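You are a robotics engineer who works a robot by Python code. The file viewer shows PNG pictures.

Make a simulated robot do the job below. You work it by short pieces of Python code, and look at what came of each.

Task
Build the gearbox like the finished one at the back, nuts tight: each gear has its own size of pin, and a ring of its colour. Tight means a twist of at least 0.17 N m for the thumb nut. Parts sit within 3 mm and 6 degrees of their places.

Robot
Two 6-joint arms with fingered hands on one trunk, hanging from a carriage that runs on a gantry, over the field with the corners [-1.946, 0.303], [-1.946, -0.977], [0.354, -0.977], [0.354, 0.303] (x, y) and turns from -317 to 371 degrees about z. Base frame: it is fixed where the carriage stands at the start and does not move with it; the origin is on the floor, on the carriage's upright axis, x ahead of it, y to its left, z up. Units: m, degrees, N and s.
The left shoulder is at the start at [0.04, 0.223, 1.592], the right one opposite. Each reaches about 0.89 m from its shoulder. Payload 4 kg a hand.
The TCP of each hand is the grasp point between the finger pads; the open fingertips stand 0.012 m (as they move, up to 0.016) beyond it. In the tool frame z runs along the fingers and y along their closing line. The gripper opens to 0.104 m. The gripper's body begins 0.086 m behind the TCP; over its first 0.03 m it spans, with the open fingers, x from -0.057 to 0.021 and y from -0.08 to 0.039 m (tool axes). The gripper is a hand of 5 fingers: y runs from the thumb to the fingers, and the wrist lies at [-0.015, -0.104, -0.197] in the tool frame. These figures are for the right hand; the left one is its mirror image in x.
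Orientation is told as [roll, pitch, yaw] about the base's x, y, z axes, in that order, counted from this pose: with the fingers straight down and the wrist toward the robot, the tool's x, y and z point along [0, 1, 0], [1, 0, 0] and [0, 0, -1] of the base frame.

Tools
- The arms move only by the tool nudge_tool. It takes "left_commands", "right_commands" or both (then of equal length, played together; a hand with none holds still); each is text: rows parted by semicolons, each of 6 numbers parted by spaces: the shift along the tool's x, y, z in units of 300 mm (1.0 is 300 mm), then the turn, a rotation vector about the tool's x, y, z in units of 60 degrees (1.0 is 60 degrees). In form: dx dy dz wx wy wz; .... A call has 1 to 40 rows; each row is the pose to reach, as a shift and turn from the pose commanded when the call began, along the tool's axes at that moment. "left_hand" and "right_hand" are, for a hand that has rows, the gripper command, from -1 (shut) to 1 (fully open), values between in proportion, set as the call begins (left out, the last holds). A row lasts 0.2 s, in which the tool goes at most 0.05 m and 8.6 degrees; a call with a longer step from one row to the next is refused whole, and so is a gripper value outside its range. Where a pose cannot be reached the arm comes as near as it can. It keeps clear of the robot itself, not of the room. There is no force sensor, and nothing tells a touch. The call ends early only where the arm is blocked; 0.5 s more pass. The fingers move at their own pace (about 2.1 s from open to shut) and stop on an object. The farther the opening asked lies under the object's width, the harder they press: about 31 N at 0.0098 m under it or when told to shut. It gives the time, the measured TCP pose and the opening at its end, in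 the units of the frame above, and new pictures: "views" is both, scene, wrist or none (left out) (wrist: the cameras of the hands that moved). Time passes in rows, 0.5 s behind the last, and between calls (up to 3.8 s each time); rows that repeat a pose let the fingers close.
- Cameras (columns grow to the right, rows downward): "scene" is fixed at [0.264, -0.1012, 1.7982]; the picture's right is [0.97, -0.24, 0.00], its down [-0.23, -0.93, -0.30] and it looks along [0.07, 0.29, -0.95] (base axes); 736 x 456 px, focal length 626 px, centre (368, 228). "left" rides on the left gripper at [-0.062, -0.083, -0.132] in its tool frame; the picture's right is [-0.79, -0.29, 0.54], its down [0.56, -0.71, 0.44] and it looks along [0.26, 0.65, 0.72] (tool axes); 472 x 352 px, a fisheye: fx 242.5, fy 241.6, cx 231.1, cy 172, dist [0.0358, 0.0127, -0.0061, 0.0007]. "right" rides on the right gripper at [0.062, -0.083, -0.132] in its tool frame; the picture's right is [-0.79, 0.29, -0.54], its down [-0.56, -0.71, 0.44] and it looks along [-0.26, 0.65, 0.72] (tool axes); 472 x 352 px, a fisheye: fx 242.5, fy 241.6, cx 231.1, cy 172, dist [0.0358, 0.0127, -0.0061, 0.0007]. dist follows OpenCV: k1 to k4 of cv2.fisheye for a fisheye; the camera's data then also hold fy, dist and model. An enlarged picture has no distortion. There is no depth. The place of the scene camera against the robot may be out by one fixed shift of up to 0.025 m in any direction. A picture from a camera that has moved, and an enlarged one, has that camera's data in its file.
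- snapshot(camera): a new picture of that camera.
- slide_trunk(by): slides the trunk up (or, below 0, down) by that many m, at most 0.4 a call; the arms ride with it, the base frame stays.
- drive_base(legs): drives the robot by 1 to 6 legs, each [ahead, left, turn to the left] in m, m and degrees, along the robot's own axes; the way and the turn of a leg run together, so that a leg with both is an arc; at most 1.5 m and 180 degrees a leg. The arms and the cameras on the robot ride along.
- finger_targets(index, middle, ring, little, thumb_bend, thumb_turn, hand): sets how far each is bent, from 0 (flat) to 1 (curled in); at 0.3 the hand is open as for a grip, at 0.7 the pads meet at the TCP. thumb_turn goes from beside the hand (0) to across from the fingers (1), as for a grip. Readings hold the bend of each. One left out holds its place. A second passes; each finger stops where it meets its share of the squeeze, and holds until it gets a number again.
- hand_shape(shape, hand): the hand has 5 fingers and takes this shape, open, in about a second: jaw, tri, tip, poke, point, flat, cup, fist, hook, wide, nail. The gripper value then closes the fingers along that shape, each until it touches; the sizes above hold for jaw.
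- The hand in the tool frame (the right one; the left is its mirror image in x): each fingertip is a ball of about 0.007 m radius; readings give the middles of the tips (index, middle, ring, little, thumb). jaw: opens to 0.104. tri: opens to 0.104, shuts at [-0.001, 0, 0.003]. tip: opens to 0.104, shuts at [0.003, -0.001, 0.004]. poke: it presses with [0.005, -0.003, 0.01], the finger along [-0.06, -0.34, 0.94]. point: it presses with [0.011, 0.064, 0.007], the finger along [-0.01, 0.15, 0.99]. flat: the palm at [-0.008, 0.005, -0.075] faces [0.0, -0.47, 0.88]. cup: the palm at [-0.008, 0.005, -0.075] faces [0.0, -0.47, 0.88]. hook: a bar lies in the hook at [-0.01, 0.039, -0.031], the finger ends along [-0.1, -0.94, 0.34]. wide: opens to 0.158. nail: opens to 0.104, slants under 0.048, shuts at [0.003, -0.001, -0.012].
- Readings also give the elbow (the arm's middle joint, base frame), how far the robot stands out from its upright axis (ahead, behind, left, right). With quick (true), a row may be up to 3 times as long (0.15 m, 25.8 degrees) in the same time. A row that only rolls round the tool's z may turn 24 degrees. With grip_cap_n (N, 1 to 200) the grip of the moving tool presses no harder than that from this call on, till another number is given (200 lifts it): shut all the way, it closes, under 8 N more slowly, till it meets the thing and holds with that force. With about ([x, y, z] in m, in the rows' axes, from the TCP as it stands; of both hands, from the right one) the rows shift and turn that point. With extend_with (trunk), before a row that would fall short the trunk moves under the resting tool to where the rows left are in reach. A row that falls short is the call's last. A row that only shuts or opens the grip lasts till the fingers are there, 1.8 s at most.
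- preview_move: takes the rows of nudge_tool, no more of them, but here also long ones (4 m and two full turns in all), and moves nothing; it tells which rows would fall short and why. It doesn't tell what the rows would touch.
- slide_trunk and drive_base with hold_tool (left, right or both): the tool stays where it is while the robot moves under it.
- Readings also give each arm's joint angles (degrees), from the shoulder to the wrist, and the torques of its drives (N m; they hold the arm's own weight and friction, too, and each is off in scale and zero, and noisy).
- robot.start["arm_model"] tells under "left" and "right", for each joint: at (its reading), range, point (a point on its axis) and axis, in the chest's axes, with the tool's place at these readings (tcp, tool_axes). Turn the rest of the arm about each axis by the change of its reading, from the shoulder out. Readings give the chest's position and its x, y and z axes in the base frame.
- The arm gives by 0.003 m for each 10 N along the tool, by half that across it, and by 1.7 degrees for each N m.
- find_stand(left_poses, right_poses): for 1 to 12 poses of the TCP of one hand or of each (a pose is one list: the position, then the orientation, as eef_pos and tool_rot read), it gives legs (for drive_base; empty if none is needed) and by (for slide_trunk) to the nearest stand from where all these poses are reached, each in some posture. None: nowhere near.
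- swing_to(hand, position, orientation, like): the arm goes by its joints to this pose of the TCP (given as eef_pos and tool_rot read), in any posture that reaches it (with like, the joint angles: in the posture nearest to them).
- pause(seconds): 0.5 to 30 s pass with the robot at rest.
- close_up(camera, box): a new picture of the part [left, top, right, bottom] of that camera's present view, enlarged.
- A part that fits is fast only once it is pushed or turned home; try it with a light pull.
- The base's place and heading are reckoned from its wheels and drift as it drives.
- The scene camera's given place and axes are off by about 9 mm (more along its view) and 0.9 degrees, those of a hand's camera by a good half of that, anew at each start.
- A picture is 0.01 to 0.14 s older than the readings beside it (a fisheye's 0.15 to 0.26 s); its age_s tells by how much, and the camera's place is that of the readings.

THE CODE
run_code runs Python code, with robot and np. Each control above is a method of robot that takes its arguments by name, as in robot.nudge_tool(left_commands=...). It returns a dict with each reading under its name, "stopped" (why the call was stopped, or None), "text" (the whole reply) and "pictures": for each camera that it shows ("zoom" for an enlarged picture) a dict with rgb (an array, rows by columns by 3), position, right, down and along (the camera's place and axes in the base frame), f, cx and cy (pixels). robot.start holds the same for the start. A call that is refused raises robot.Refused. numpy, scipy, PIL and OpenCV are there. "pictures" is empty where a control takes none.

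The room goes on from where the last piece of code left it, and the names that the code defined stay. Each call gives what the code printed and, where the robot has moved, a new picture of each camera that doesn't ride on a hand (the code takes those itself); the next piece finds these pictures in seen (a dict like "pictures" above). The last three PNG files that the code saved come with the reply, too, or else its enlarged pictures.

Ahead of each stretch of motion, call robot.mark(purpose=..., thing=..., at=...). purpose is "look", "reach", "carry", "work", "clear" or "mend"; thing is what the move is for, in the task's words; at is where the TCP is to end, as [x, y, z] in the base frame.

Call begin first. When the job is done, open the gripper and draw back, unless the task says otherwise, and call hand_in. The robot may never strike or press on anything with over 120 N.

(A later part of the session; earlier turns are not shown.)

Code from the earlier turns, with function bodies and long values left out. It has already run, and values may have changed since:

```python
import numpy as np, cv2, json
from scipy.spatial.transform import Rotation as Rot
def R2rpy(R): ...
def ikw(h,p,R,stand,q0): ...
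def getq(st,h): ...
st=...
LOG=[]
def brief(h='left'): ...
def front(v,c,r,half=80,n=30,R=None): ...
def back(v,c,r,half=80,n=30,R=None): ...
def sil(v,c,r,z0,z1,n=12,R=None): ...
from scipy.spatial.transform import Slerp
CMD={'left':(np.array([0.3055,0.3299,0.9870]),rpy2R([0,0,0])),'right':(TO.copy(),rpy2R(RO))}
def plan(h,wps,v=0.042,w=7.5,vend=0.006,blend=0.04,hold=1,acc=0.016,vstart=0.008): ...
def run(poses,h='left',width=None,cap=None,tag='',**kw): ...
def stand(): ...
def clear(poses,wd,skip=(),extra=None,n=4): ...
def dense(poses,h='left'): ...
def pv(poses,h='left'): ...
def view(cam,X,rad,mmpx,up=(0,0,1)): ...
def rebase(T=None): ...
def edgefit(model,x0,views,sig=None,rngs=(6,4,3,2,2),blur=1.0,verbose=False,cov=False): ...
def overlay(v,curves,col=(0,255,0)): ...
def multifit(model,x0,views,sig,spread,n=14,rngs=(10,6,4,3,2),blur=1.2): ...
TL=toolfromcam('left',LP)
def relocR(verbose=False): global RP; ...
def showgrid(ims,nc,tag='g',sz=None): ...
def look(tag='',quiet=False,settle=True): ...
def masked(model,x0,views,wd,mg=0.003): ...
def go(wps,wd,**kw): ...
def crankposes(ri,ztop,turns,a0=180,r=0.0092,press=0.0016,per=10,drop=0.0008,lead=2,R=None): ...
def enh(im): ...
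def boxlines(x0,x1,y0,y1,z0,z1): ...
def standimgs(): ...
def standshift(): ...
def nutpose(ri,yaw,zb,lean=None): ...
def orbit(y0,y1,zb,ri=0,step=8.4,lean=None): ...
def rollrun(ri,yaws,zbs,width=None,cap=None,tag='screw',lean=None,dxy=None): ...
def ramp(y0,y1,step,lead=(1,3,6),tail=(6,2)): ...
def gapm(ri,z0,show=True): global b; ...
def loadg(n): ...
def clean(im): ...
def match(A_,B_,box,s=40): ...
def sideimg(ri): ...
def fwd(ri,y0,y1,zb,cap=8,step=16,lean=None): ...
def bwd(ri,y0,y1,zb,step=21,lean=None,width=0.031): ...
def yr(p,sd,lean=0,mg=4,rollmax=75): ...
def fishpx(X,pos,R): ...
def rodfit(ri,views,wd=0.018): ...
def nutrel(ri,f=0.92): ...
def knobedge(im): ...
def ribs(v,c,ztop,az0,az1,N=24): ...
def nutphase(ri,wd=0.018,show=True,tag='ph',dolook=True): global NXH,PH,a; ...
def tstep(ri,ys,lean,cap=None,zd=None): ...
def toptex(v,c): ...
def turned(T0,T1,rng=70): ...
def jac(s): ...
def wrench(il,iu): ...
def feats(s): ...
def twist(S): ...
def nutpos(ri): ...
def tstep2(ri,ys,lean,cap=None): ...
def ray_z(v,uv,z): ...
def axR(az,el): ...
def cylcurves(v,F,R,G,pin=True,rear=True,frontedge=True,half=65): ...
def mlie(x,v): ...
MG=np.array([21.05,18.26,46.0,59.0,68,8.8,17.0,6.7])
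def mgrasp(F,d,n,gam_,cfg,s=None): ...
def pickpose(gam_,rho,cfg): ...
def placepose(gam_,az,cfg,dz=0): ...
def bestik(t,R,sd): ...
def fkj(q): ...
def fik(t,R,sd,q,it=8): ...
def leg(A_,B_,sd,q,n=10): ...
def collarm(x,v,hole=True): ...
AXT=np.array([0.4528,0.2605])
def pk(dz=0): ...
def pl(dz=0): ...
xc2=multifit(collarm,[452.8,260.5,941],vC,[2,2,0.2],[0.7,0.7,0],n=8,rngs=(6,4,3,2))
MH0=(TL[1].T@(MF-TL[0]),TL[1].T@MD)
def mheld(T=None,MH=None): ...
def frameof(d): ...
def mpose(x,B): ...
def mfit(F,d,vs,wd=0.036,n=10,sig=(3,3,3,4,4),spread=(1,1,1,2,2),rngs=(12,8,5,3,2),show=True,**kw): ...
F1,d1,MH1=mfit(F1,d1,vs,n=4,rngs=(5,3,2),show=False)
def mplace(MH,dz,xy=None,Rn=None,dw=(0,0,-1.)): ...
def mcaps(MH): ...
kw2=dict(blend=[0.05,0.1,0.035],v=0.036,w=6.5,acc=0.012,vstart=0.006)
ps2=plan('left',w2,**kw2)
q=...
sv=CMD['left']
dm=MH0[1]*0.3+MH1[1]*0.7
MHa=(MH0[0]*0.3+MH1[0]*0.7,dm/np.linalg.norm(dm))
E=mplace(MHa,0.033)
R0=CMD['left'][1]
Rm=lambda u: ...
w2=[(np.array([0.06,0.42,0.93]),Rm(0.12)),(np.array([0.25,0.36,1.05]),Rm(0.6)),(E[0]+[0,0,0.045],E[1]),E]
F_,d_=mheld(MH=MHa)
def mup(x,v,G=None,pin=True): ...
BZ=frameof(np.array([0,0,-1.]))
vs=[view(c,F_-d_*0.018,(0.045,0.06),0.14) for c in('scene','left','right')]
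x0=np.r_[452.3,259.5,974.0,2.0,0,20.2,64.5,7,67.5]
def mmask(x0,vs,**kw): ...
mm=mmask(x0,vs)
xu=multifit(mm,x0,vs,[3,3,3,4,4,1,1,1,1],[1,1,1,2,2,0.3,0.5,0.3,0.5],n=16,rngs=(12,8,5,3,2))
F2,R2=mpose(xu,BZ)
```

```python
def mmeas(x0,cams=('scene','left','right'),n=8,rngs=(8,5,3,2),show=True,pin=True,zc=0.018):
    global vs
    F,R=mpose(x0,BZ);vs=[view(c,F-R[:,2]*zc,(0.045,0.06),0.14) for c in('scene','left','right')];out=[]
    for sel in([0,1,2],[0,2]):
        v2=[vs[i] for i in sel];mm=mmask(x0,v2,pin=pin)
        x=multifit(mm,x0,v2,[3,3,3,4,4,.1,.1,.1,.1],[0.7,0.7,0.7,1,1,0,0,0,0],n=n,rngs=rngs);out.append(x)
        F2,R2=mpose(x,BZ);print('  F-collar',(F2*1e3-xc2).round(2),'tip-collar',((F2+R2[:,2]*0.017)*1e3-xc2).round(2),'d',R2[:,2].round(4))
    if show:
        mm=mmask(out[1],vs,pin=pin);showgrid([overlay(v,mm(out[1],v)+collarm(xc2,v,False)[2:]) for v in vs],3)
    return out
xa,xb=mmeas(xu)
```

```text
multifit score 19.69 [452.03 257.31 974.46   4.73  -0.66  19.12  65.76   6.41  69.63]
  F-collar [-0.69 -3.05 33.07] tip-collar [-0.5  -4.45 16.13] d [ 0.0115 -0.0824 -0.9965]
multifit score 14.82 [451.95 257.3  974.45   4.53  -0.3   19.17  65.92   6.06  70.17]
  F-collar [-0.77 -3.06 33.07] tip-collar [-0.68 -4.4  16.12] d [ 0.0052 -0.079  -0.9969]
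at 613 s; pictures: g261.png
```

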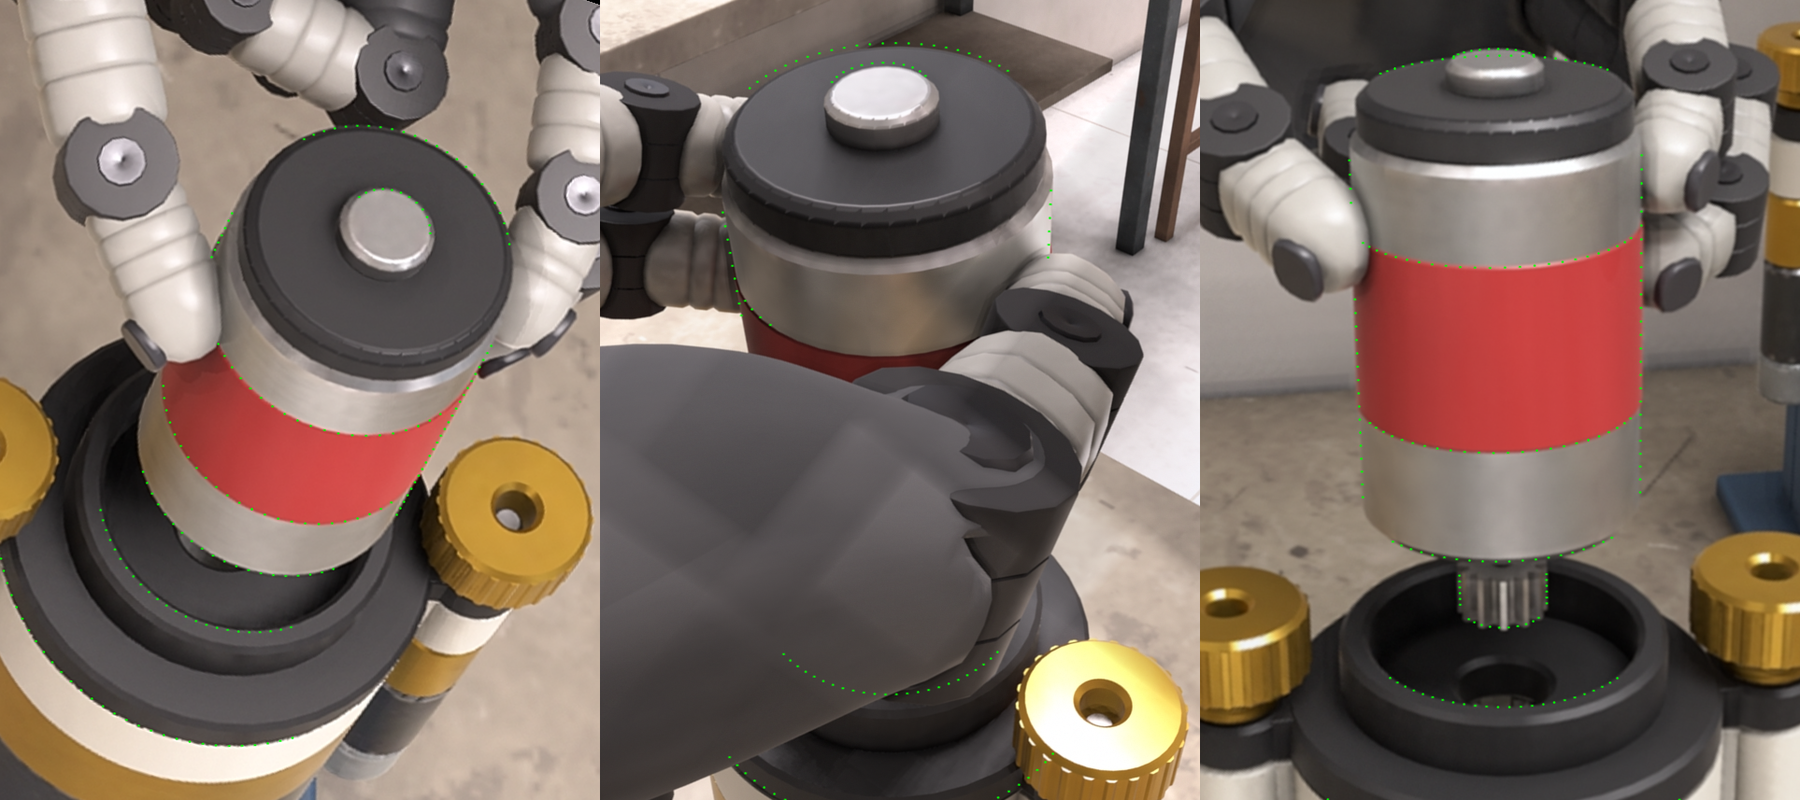

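```python
def mstep(x,dz,gain=1.0,tg=1.0,off=(0,0)):
    F,R=mpose(x,BZ);d=R[:,2];dw=np.array([0,0,-1.]);a=np.cross(d,dw);D=Rot.from_rotvec(a*tg).as_matrix()
    tc=np.r_[F[:2]+gain*((xc2[:2]+off)/1e3-F[:2]),xc2[2]/1e3+dz]
    return tc+D@(TL[0]-F),D@TL[1]
xs=(xa+xb)/2
rebase();E=mstep(xs,0.020,gain=0.95,tg=0.95);print(E[0]-TL[0])
clear([E],0.04,n=4)
ps=plan('left',[E],v=0.006,w=2.0,vstart=0.004,vend=0.003,hold=0);print(len(ps));run(ps,tag='straighten')
look('straight');print(st['left_fingertips'],st['left_gripper_width']);relocR()
x0=xs.copy();x0[:3]=xc2+[0,0,20];x0[3:5]=0.2,0
xa,xb=mmeas(x0,pin=False)
```

```text
[ 0.0011 -0.0006 -0.0127]
clear: nutR 30.4(middle), collar 37.0(little), rodR 38.1(middle), stack 38.9(little)
3
straighten rows 3 cmd [0.4528 0.2629 1.0069] [-71.2  -0.4   7.8] read-cmd [ 0.5  0.6 -0.8] [ 0.1   0.19 -0.11] w 0.0328 chest z 1.4685 t 614.2
loc left 4 tiles 38 pts med 0.068 d [-0.24 -1.67  0.38] [ 0.102 -0.006  0.088] sd [0.5  0.28 0.55]
  tool(vis)-cmd [ 0.21 -0.78 -0.14] [ 0.14  0.11 -0.02] vis-read [-0.2 -1.2  0.5]
[[-0.0085, 0.0238, 0.0045], [0.0101, 0.0244, 0.0039], [0.0273, -0.005, -0.0658], [0.043, -0.0064, -0.0699], [-0.0004, -0.0266, 0.0034]] 0.0328
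  side cam moved [0. 0. 0.]
multifit score 22.58 [452.66 259.22 960.8    0.34  -0.2   19.19  65.68   6.    70.06]
  F-collar [-0.06 -1.14 19.41] tip-collar [-0.   -1.24  2.41] d [ 0.0035 -0.006  -1.    ]
multifit score 15.37 [452.66 259.15 960.93   0.23  -0.29  19.29  65.66   6.09  70.  ]
  F-collar [-0.06 -1.21 19.54] tip-collar [ 0.02 -1.28  2.54] d [ 0.005 -0.004 -1.   ]
at 615 s; pictures: scene, g262.png
```

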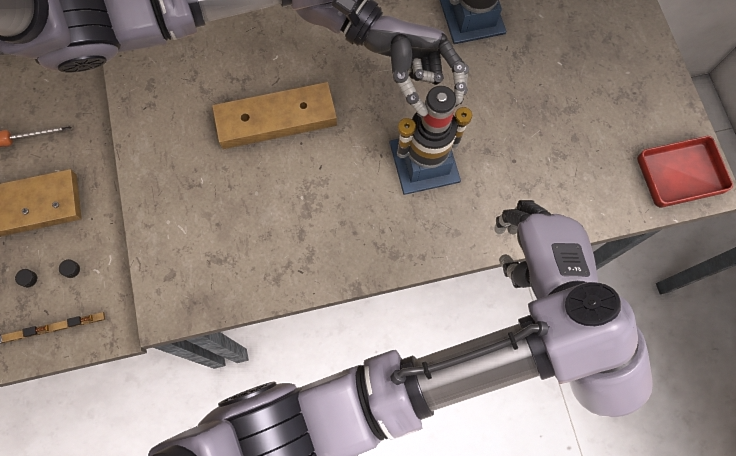

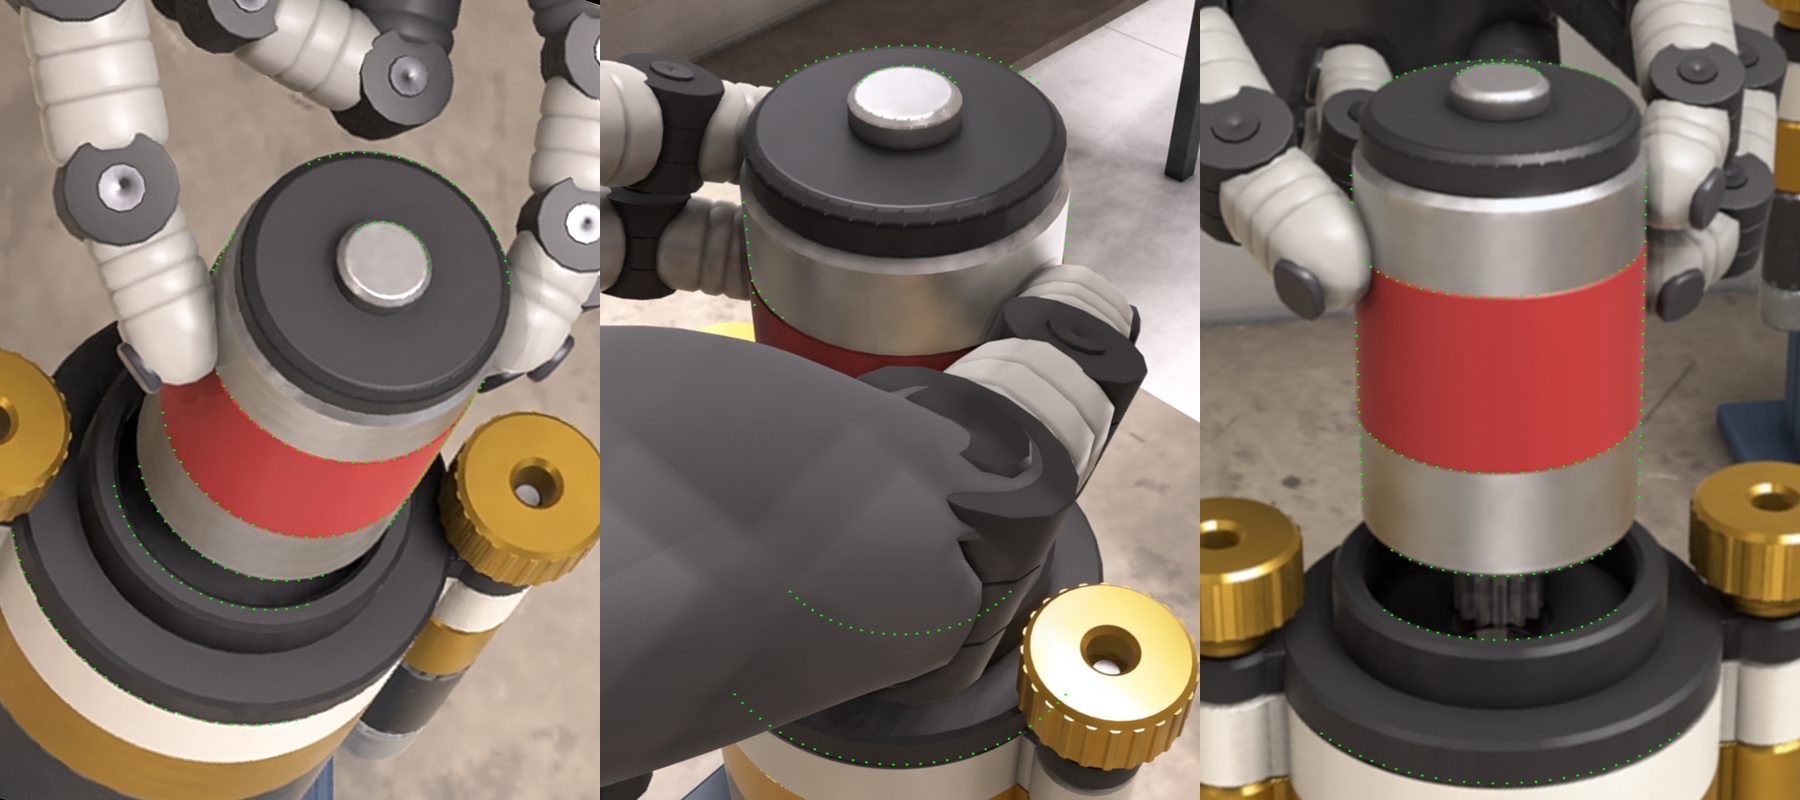

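```python
W0=twist([LOG[-1][1],LOG[-2][1]]);print('wrench free',W0.round(2))
xs=(xa+xb)/2
rebase();E=mstep(xs,0.0115,gain=0.85,tg=0.0);t0,R0=CMD['left'];dd=E[0]-t0;print(dd)
run([(t0+dd*[1,1,0.25],R0),(t0+dd*[1,1,0.7],R0),(t0+dd,R0)],tag='pinion in')
look('mouth');print(st['left_fingertips'],st['left_gripper_width']);print('wrench',twist([LOG[-1][1],LOG[-2][1]]).round(2))
x0=xs.copy();x0[:3]=xc2+[0,0,11.3]
xa,xb=mmeas(x0,pin=False,rngs=(6,4,3,2))
```

```text
wrench free [ 2.63  1.95  3.7   0.03 -0.09 -0.83]
[ 0.0001  0.001  -0.008 ]
pinion in rows 3 cmd [0.4531 0.2631 0.9988] [-71.1  -0.3   7.8] read-cmd [ 1.1  1.4 -0.8] [-0.12 -0.04 -0.09] w 0.0328 chest z 1.4685 t 615.7
loc left 4 tiles 39 pts med 0.087 d [ 0.34 -0.79  0.14] [ 0.051 -0.03   0.069] sd [0.38 0.28 0.42]
  tool(vis)-cmd [ 0.88  0.78 -0.52] [-0.04 -0.05  0.  ] vis-read [-0.3 -0.7  0.2]
[[-0.0085, 0.0238, 0.0045], [0.0101, 0.0244, 0.0039], [0.0273, -0.005, -0.0658], [0.043, -0.0064, -0.0699], [-0.0004, -0.0266, 0.0034]] 0.0328
wrench [ 2.12  2.97  4.01  0.03 -0.08 -0.84]
multifit score 22.55 [453.92 261.19 952.25   0.23  -0.41  19.33  65.54   6.04  70.01]
  F-collar [ 1.2   0.83 10.86] tip-collar [ 1.32  0.76 -6.13] d [ 0.0072 -0.004  -1.    ]
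multifit score 15.20 [453.92 261.11 952.5   -0.08  -0.49  18.55  65.83   6.19  69.97]
  F-collar [ 1.2   0.75 11.12] tip-collar [ 1.34  0.77 -5.88] d [ 0.0086  0.0013 -1.    ]
at 616 s; pictures: scene, g263.png
```

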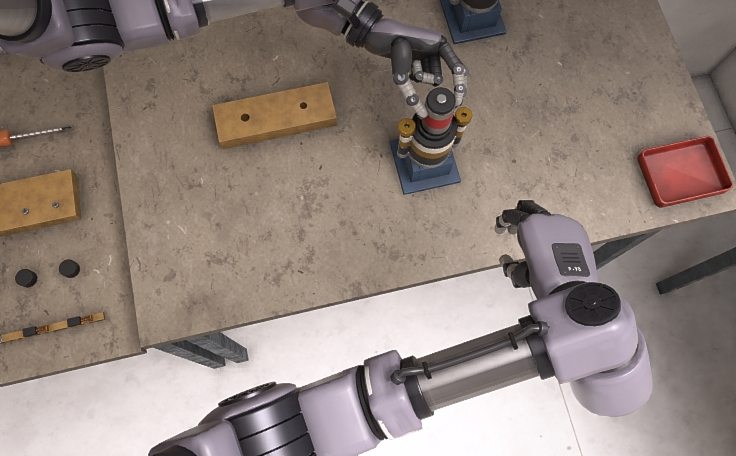

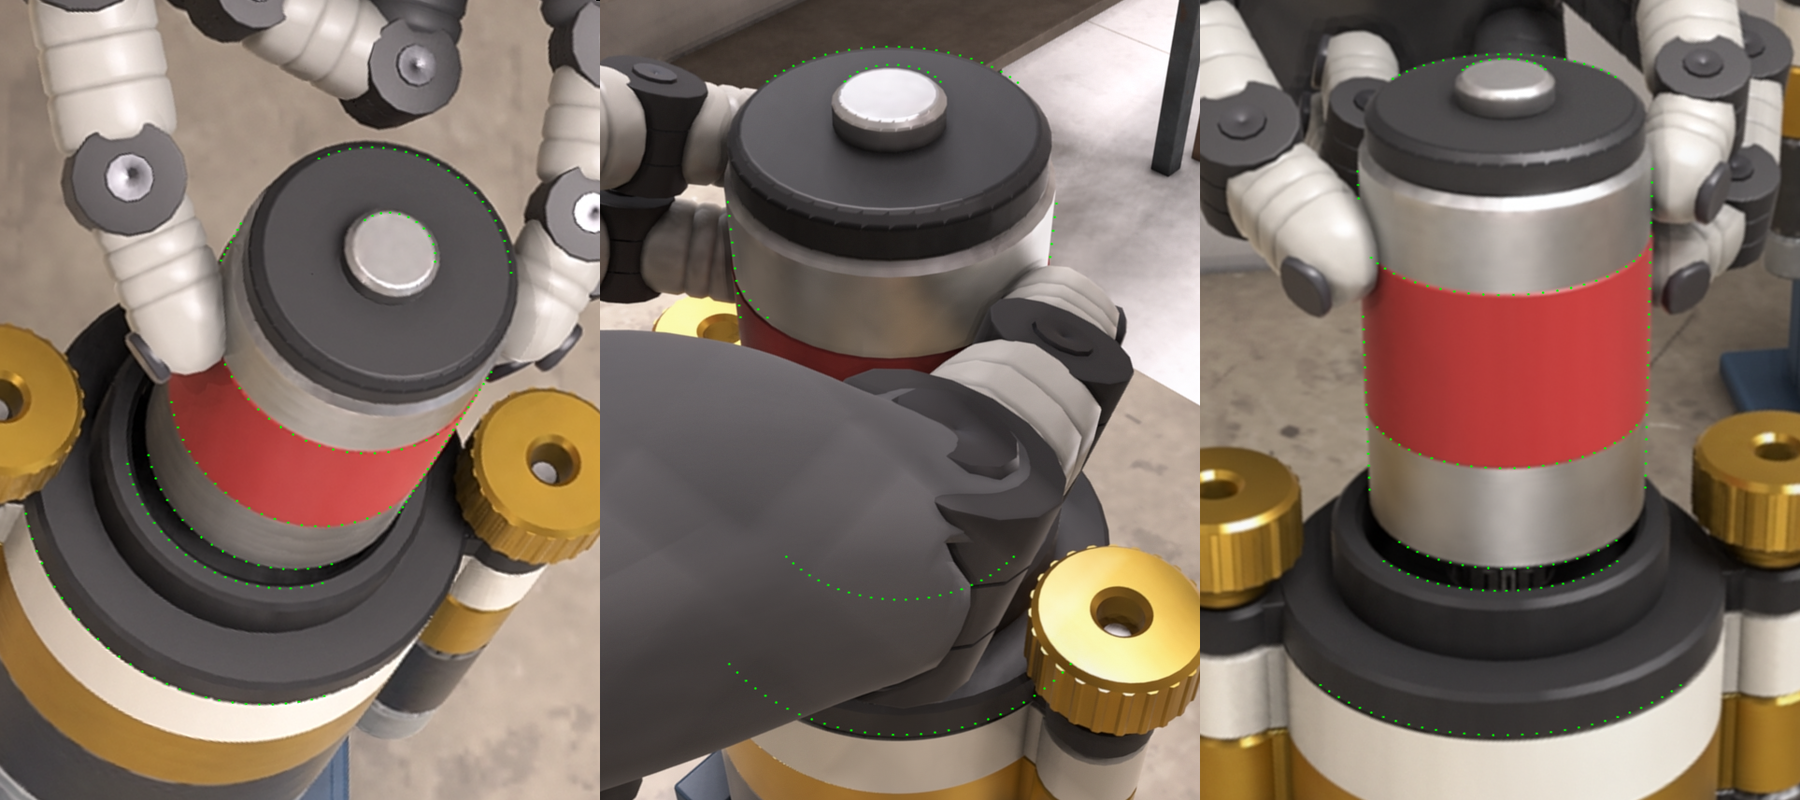

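```python
xs=(xa+xb)/2
rebase();E=mstep(xs,0.004,gain=0.65,tg=0.0);t0,R0=CMD['left'];dd=E[0]-t0;print(dd)
run([(t0+dd*[1,1,0.15],R0),(t0+dd*[1,1,0.45],R0),(t0+dd*[1,1,0.75],R0),(t0+dd,R0)],tag='body in')
look('in collar');print(st['left_fingertips'],st['left_gripper_width']);print('wrench',twist([LOG[-1][1],LOG[-2][1]]).round(2))
_mup=mup
def mup(x,v,G=None,pin=False):
    cs=_mup(x,v,G,False);F,R=mpose(x,BZ);Ru=R@np.diag([1,-1,-1.]);return sil(v,F,MG[0]/1e3,0.016,0.056,22,Ru)+cs[2:-1]
x0=xs.copy();x0[:3]=xc2+[0,0,4];x0[5:]=19.2,65.7,6.1,70
xa,xb=mmeas(x0,pin=False,rngs=(8,5,3,2))
```

```text
[-0.0008 -0.0005 -0.007 ]
body in rows 4 cmd [0.4532 0.2634 0.9913] [-71.1  -0.3   7.8] read-cmd [0.  3.5 0.3] [-0.08  0.02 -0.09] w 0.0328 chest z 1.4685 t 617.3
loc left 4 tiles 46 pts med 0.100 d [-1.49 -0.68 -0.45] [-0.015 -0.121  0.069] sd [0.26 0.21 0.29]
  tool(vis)-cmd [-1.11  0.6  -0.96] [-0.05 -0.06  0.01] vis-read [-1.  -1.2  0.1]
[[-0.0085, 0.0238, 0.0045], [0.0101, 0.0244, 0.0039], [0.0273, -0.005, -0.0658], [0.043, -0.0064, -0.0699], [-0.0004, -0.0266, 0.0034]] 0.0328
wrench [ 2.12  2.68  3.81  0.03 -0.1  -0.85]
multifit score 21.82 [452.43 260.13 944.47   1.46  -0.61  19.63  64.95   5.8   70.16]
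  F-collar [-0.29 -0.23  3.08] tip-collar [ -0.11  -0.66 -13.91] d [ 0.0106 -0.0254 -0.9996]
multifit score 15.36 [452.34 260.22 944.7    1.09  -0.54  19.32  65.78   6.02  70.06]
  F-collar [-0.38 -0.14  3.31] tip-collar [ -0.22  -0.46 -13.68] d [ 0.0094 -0.0191 -0.9998]
at 618 s; pictures: scene, g264.png
```

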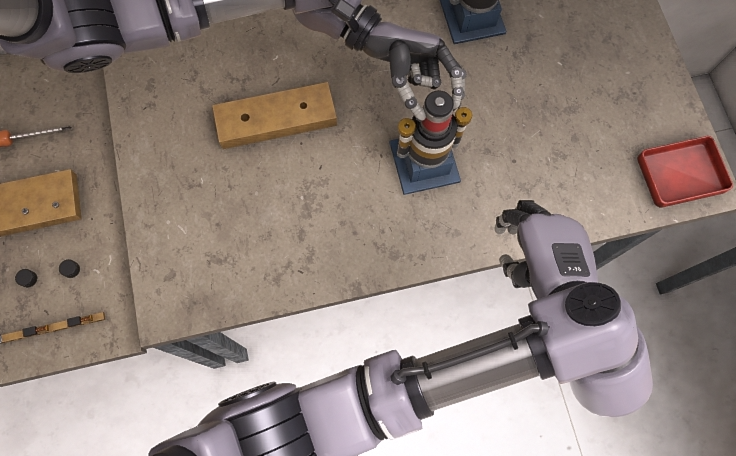

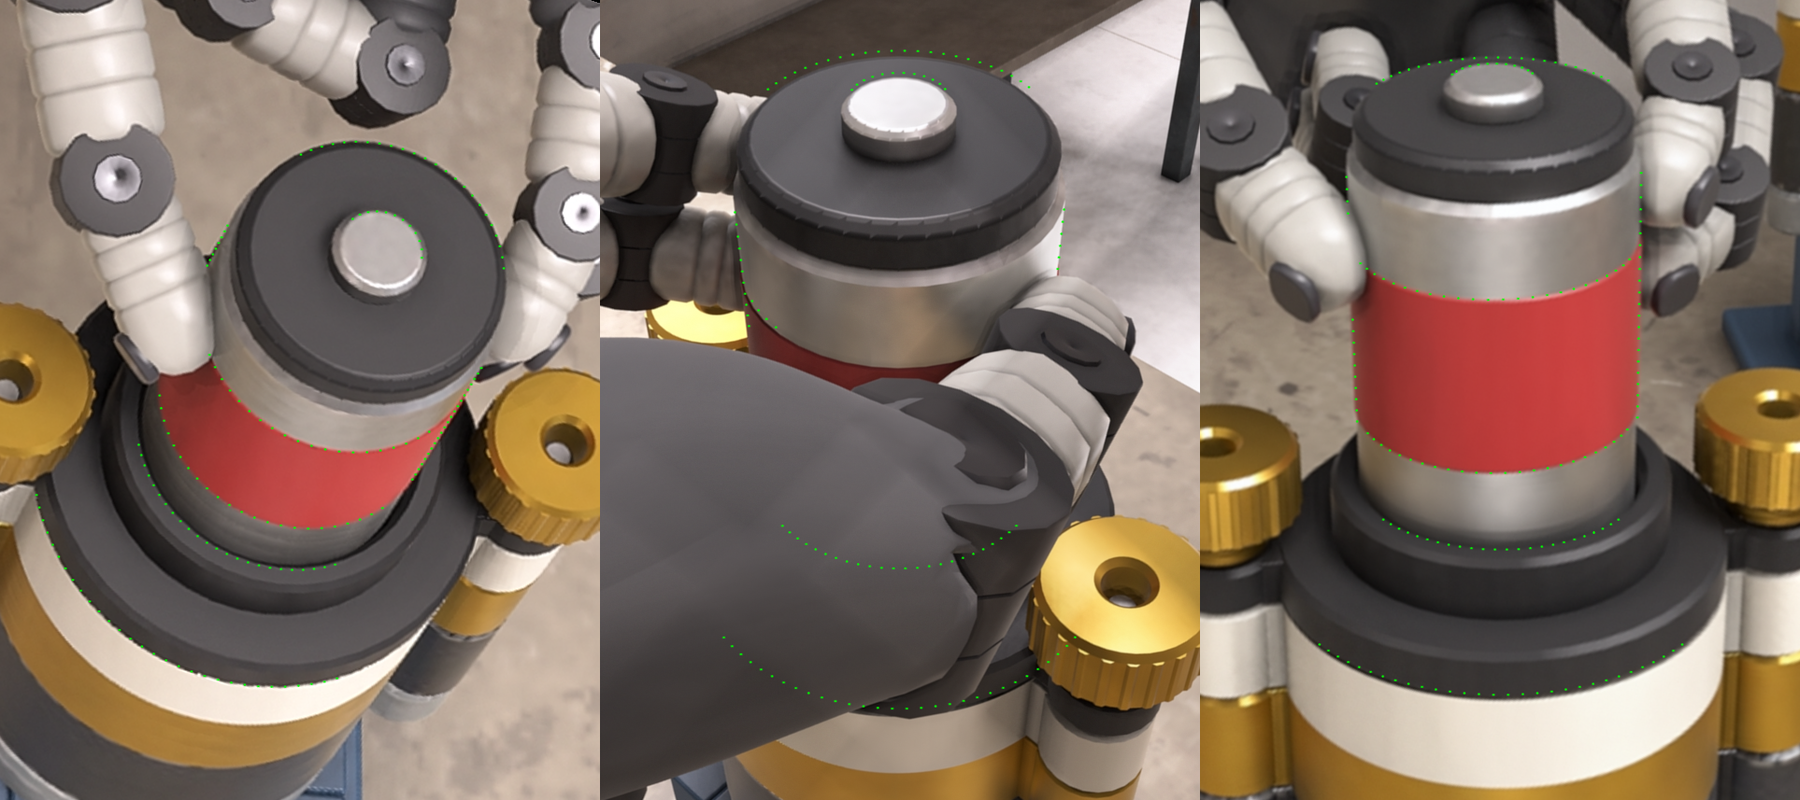

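```python
xs=(xa+xb)/2
rebase();t0,R0=CMD['left'];dd=np.array([0.0004,-0.0003,-0.0062])
robot.mark(purpose='work',thing='motor',at=[float(x) for x in t0+dd])
run([(t0+dd*[1,1,0.35],R0),(t0+dd*[1,1,0.7],R0),(t0+dd,R0)],tag='press motor')
look('pressed');print(st['left_fingertips'],st['left_gripper_width']);print('wrench',twist([LOG[-1][1],LOG[-2][1]]).round(2))
x0=xs.copy();x0[:3]=xc2+[0,0,0];x0[3:5]=0.5,-0.3;x0[5:]=19.2,65.7,6.1,70
xa,xb=mmeas(x0,pin=False,rngs=(8,5,3,2))
```

```text
press motor rows 3 cmd [0.4525 0.2637 0.9841] [-71.2  -0.4   7.8] read-cmd [2.1 0.9 3.8] [-0.04  0.18 -0.3 ] w 0.0326 chest z 1.4686 t 618.6
loc left 4 tiles 45 pts med 0.096 d [ 0.14 -1.31  0.73] [ 0.014 -0.15   0.096] sd [0.25 0.24 0.27]
  tool(vis)-cmd [ 2.03 -0.37  2.57] [-0.05 -0.11 -0.04] vis-read [-0.3 -1.2 -1.2]
[[-0.0077, 0.0244, 0.0036], [0.0097, 0.0237, 0.0047], [0.0273, -0.005, -0.0658], [0.043, -0.0064, -0.0699], [-0.0011, -0.0256, 0.0043]] 0.0327
wrench [ 3.45  1.97 -2.83  0.04 -0.09 -0.93]
multifit score 22.33 [452.7  260.52 941.72   0.04   1.55  19.47  65.66   6.12  70.08]
  F-collar [-0.02  0.16  0.33] tip-collar [ -0.48   0.15 -16.66] d [-0.0271 -0.0008 -0.9996]
multifit score 15.04 [452.76 260.4  941.77   0.16   1.46  19.38  65.77   6.11  70.11]
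  F-collar [0.04 0.04 0.38] tip-collar [ -0.4   -0.01 -16.61] d [-0.0255 -0.0029 -0.9997]
at 619 s; pictures: scene, g265.png
```

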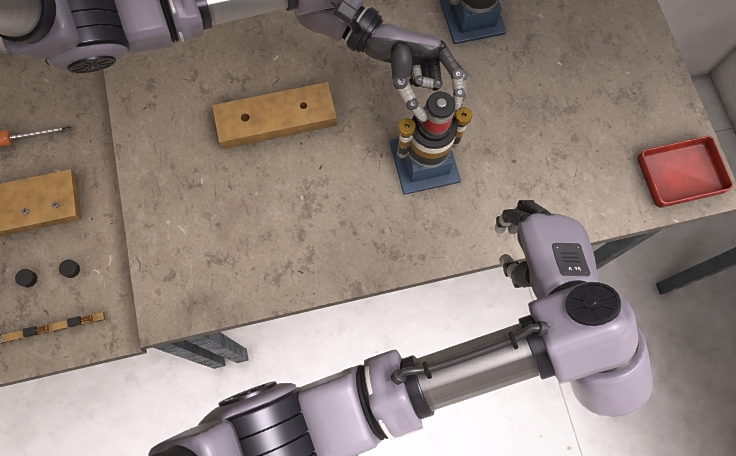

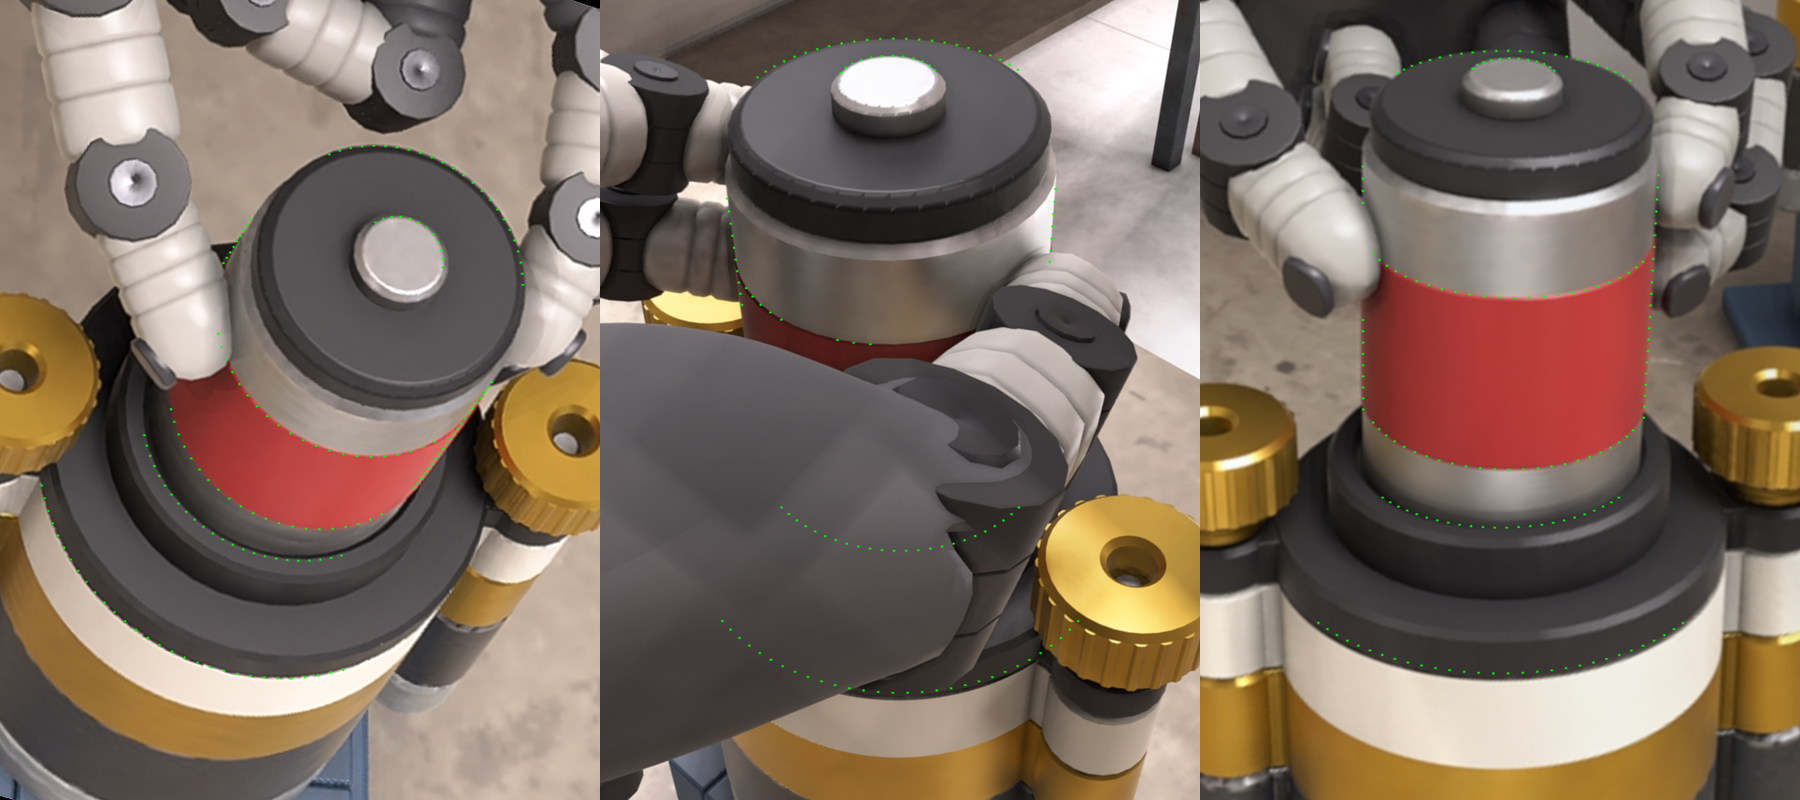

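```python
t0,R0=CMD['left']
FIN=np.array([0.35,0.33,1.12])
robot.mark(purpose='clear',thing='motor',at=[float(x) for x in FIN])
run([(t0+[-0.001,0,0.003],R0)],width=0.066,tag='release motor')
look('released');print(st['left_fingertips'],st['left_gripper_width']);relocR()
x0=xs.copy();x0[:3]=xc2+[0,0,0];x0[3:5]=0,0;x0[5:]=19.2,65.7,6.1,70
xa,xb=mmeas(x0,pin=False,rngs=(8,5,3,2))
```

```text
release motor rows 1 cmd [0.4515 0.2637 0.9871] [-71.2  -0.4   7.8] read-cmd [2.7 0.5 0.3] [ 0.07  0.09 -0.1 ] w 0.0372 chest z 1.4685 t 619.8
loc left 4 tiles 46 pts med 0.123 d [ 0.36 -1.58  0.24] [ 0.009 -0.008  0.037] sd [0.21 0.23 0.23]
  tool(vis)-cmd [ 1.57 -0.64  0.26] [ 0.02  0.09 -0.03] vis-read [-1.  -1.1  0.2]
[[-0.0092, 0.0403, 0.0048], [0.01, 0.0403, 0.0043], [0.0257, -0.008, -0.0568], [0.0423, -0.0091, -0.0635], [0.0, -0.041, 0.0027]] 0.069
  side cam moved [0.2 0.1 0.1]
multifit score 23.16 [453.   260.16 942.29   0.22  -0.    19.28  65.73   5.97  70.15]
  F-collar [ 0.28 -0.2   0.9 ] tip-collar [  0.28  -0.26 -16.1 ] d [ 0.     -0.0038 -1.    ]
multifit score 15.39 [453.   260.09 942.36   0.2   -0.04  19.36  65.74   5.98  70.13]
  F-collar [ 0.28 -0.27  0.97] tip-collar [  0.29  -0.33 -16.03] d [ 0.0007 -0.0034 -1.    ]
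at 621 s; pictures: scene, g266.png
```

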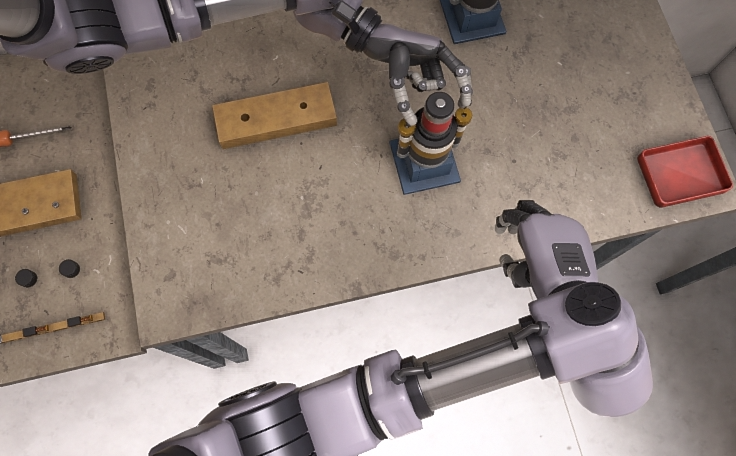

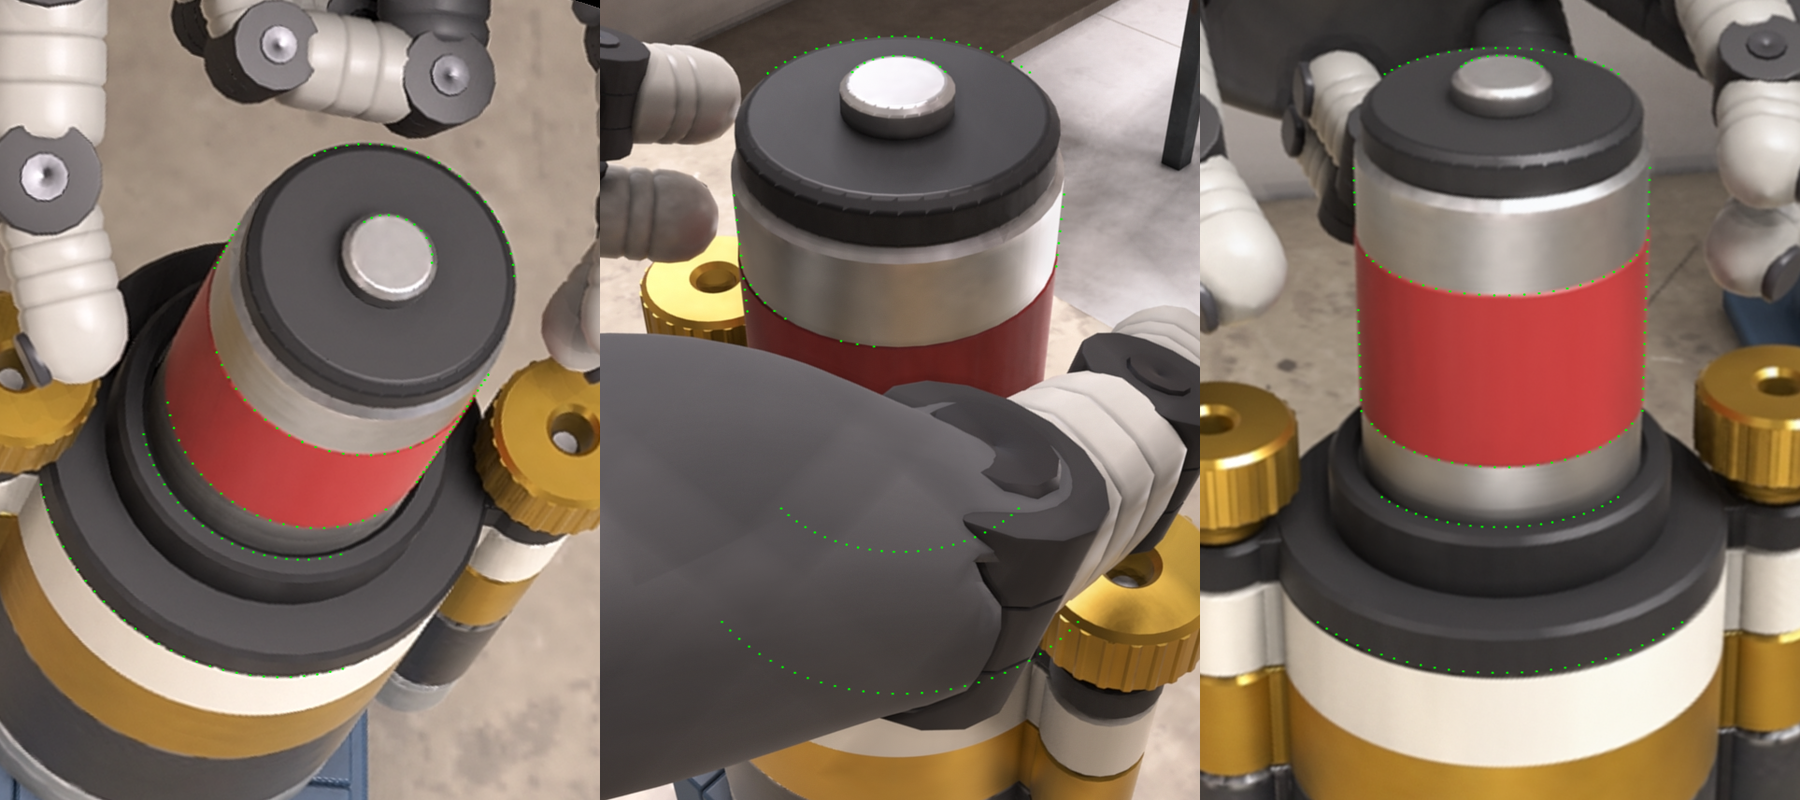

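```python
def topm(x,v):
    c=x[:3]/1e3;z=np.array([0,0,1.]);F=c+z*x[3]/1e3+np.r_[x[4:6],0]/1e3;r=MG[0]/1e3;I=np.eye(3)
    cs=[front(v,c+z*0.010,0.0226,50,24),front(v,c-z*0.0068,0.035,60,30),front(v,c-z*x[6]/1e3,0.035,60,30)]
    cs+=sil(v,F,r,0.022,0.056,22,I)+[front(v,F+z*MG[1]/1e3,r,65,24),front(v,F+z*MG[2]/1e3,r,65,24),back(v,F+z*0.0657,0.0193,60,24)]
    return cs
Cm=np.array([0.605,0.54,0.941])
vM=[view('right',Cm+[0,0,0.015],(0.06,0.07),0.16)];vO=[view('right',np.r_[AXT,0.956],(0.06,0.07),0.16)]
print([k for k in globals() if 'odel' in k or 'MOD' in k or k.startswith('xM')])
xO=multifit(topm,[452.7,260.2,941,0.5,0,0,20],vO,[2,0.3,2,3,0.3,0.05,3],[0.5,0,0.5,0.5,0,0,1],n=12,rngs=(10,6,4,2))
xM=multifit(topm,[605,540,941,0.5,0,0,xO[6]],vM,[10,10,0.3,3,0.3,0.05,0.3],[3,3,0,0.5,0,0,0],n=30,rngs=(20,12,8,5,3,2))
showgrid([overlay(vO[0],topm(xO,vO[0])),overlay(vM[0],topm(xM,vM[0]))],2)
```

```text
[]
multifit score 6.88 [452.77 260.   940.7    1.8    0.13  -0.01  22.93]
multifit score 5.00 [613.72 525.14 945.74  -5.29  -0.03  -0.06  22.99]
at 621 s; pictures: g267.png
```

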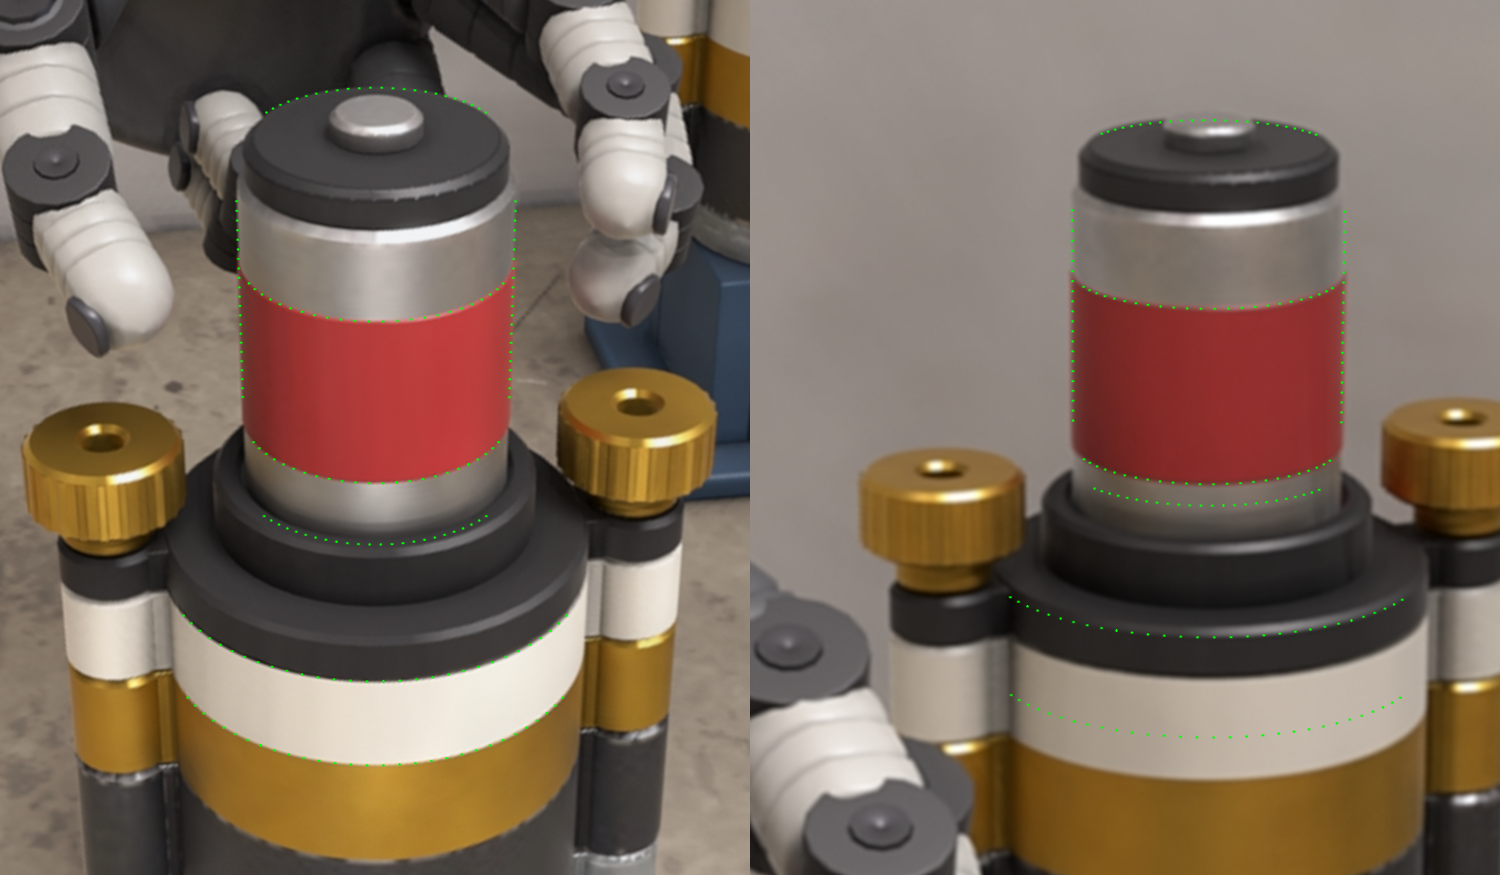

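```python
xM=multifit(topm,[613.7,525.1,939.2,1.3,0,0,22.95],vM,[5,5,3,3,0.3,0.05,0.1],[0.3,0.3,0.3,0.5,0,0,0],n=12,rngs=(8,5,3,2))
xM2=multifit(topm,[612.0,520,941,1.3,0,0,22.95],vM,[5,5,3,3,0.3,0.05,0.1],[0.3,0.3,0.3,0.5,0,0,0],n=12,rngs=(8,5,3,2))
showgrid([overlay(vO[0],topm(xO,vO[0])),overlay(vM[0],topm(xM,vM[0]))],2)
```

```text
multifit score 7.00 [612.28 521.15 940.72   0.95   0.05   0.01  23.23]
multifit score 7.00 [612.2  520.88 940.83   0.93   0.04   0.01  23.22]
at 621 s; pictures: g268.png
```

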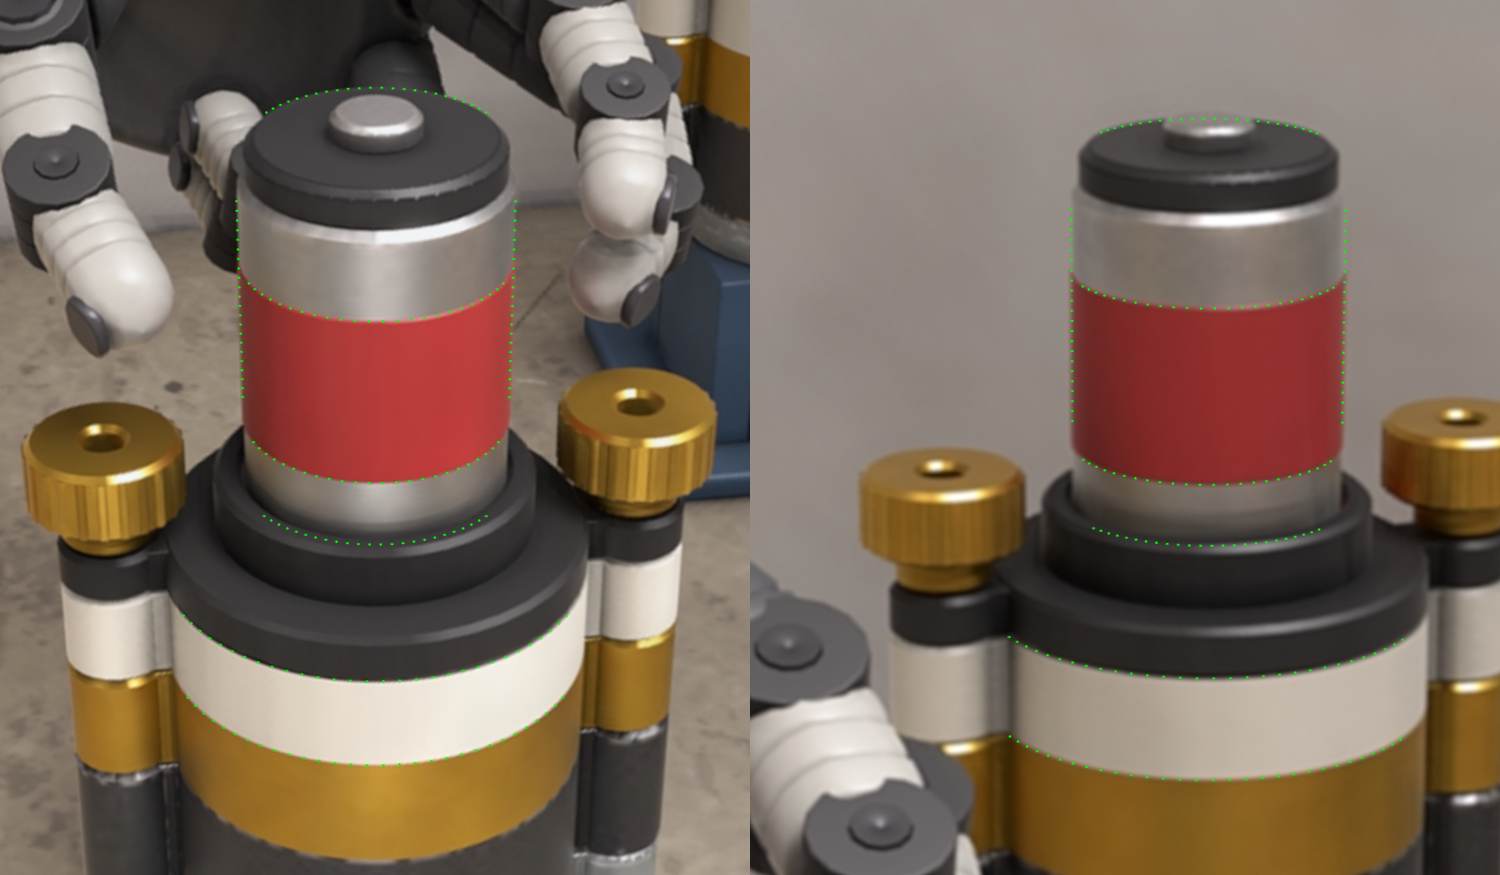

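```python
relocR()
Cq=np.r_[AXT,0.956]
v3=[view('scene',Cq+[0,0,0.005],(0.055,0.06),0.13),view('right',Cq,(0.055,0.07),0.15)]
def topm2(x,v):
    c=x[:3]/1e3;z=np.array([0,0,1.]);F=c+z*x[3]/1e3+np.r_[x[4:6],0]/1e3;r=MG[0]/1e3;I=np.eye(3)
    cs=[front(v,c+z*0.010,0.0226,50,24),front(v,c-z*0.0068,0.035,50,30),front(v,c-z*x[6]/1e3,0.035,50,30)]
    cs+=sil(v,F,r,0.022,0.056,22,I)+[front(v,F+z*MG[1]/1e3,r,65,24),front(v,F+z*MG[2]/1e3,r,65,24),back(v,F+z*0.0657,0.0193,60,24)]
    return cs
mm=masked(topm2,xO,v3,0.069,mg=0.001)
xO2=multifit(mm,xO,v3,[2,2,2,3,1,1,1],[0.3,0.3,0.3,0.5,0.2,0.2,0.2],n=12,rngs=(6,4,3,2))
showgrid([overlay(v,mm(xO2,v)) for v in v3],2)
# heights noted earlier for the inner parts
import re
for k,v_ in list(globals().items()):
    if isinstance(v_,(np.ndarray,list,tuple)) and not k.startswith('_'):
        try:
            a=np.array(v_,float)
            if a.ndim==1 and 3<=len(a)<=12 and (915<a[2]<940 or 0.915<a[2]<0.94): print(k,a.round(4))
        except Exception: pass
```

```text
side cam moved [-0. -0.  0.]
multifit score 14.44 [452.91 260.83 940.11   2.25   0.02  -0.54  23.07]
Xh [0.454  0.2637 0.9221]
Xf [453.12 260.81 933.     0.     0.     0.13]
xo [455.0176 263.0161 925.3795  -1.9002   1.4408 105.9998]
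xs_ [454.827  262.9542 925.4563  -2.1989   1.5226 106.0171]
th [0.4549 0.2592 0.9159]
XCAR [454.2559 261.3096 922.4     -0.5661   0.056   33.5   ]
GX [454.8627 244.0265 937.9716  -1.5878  -5.4634  14.1288]
Xg [0.4303 0.2579 0.9235]
x1 [457.0811 239.9246 917.2976   1.1387   1.7411  17.4237]
x2 [456.941  240.1801 917.6598   1.2977   1.8783  17.2995]
CX [453.161  260.5136 922.5198   0.2786   0.3934  31.5223]
gf [0.4535 0.2619 0.9301]
xg [454.0252 261.4242 932.5394  34.3459]
at 621 s; pictures: g269.png
```

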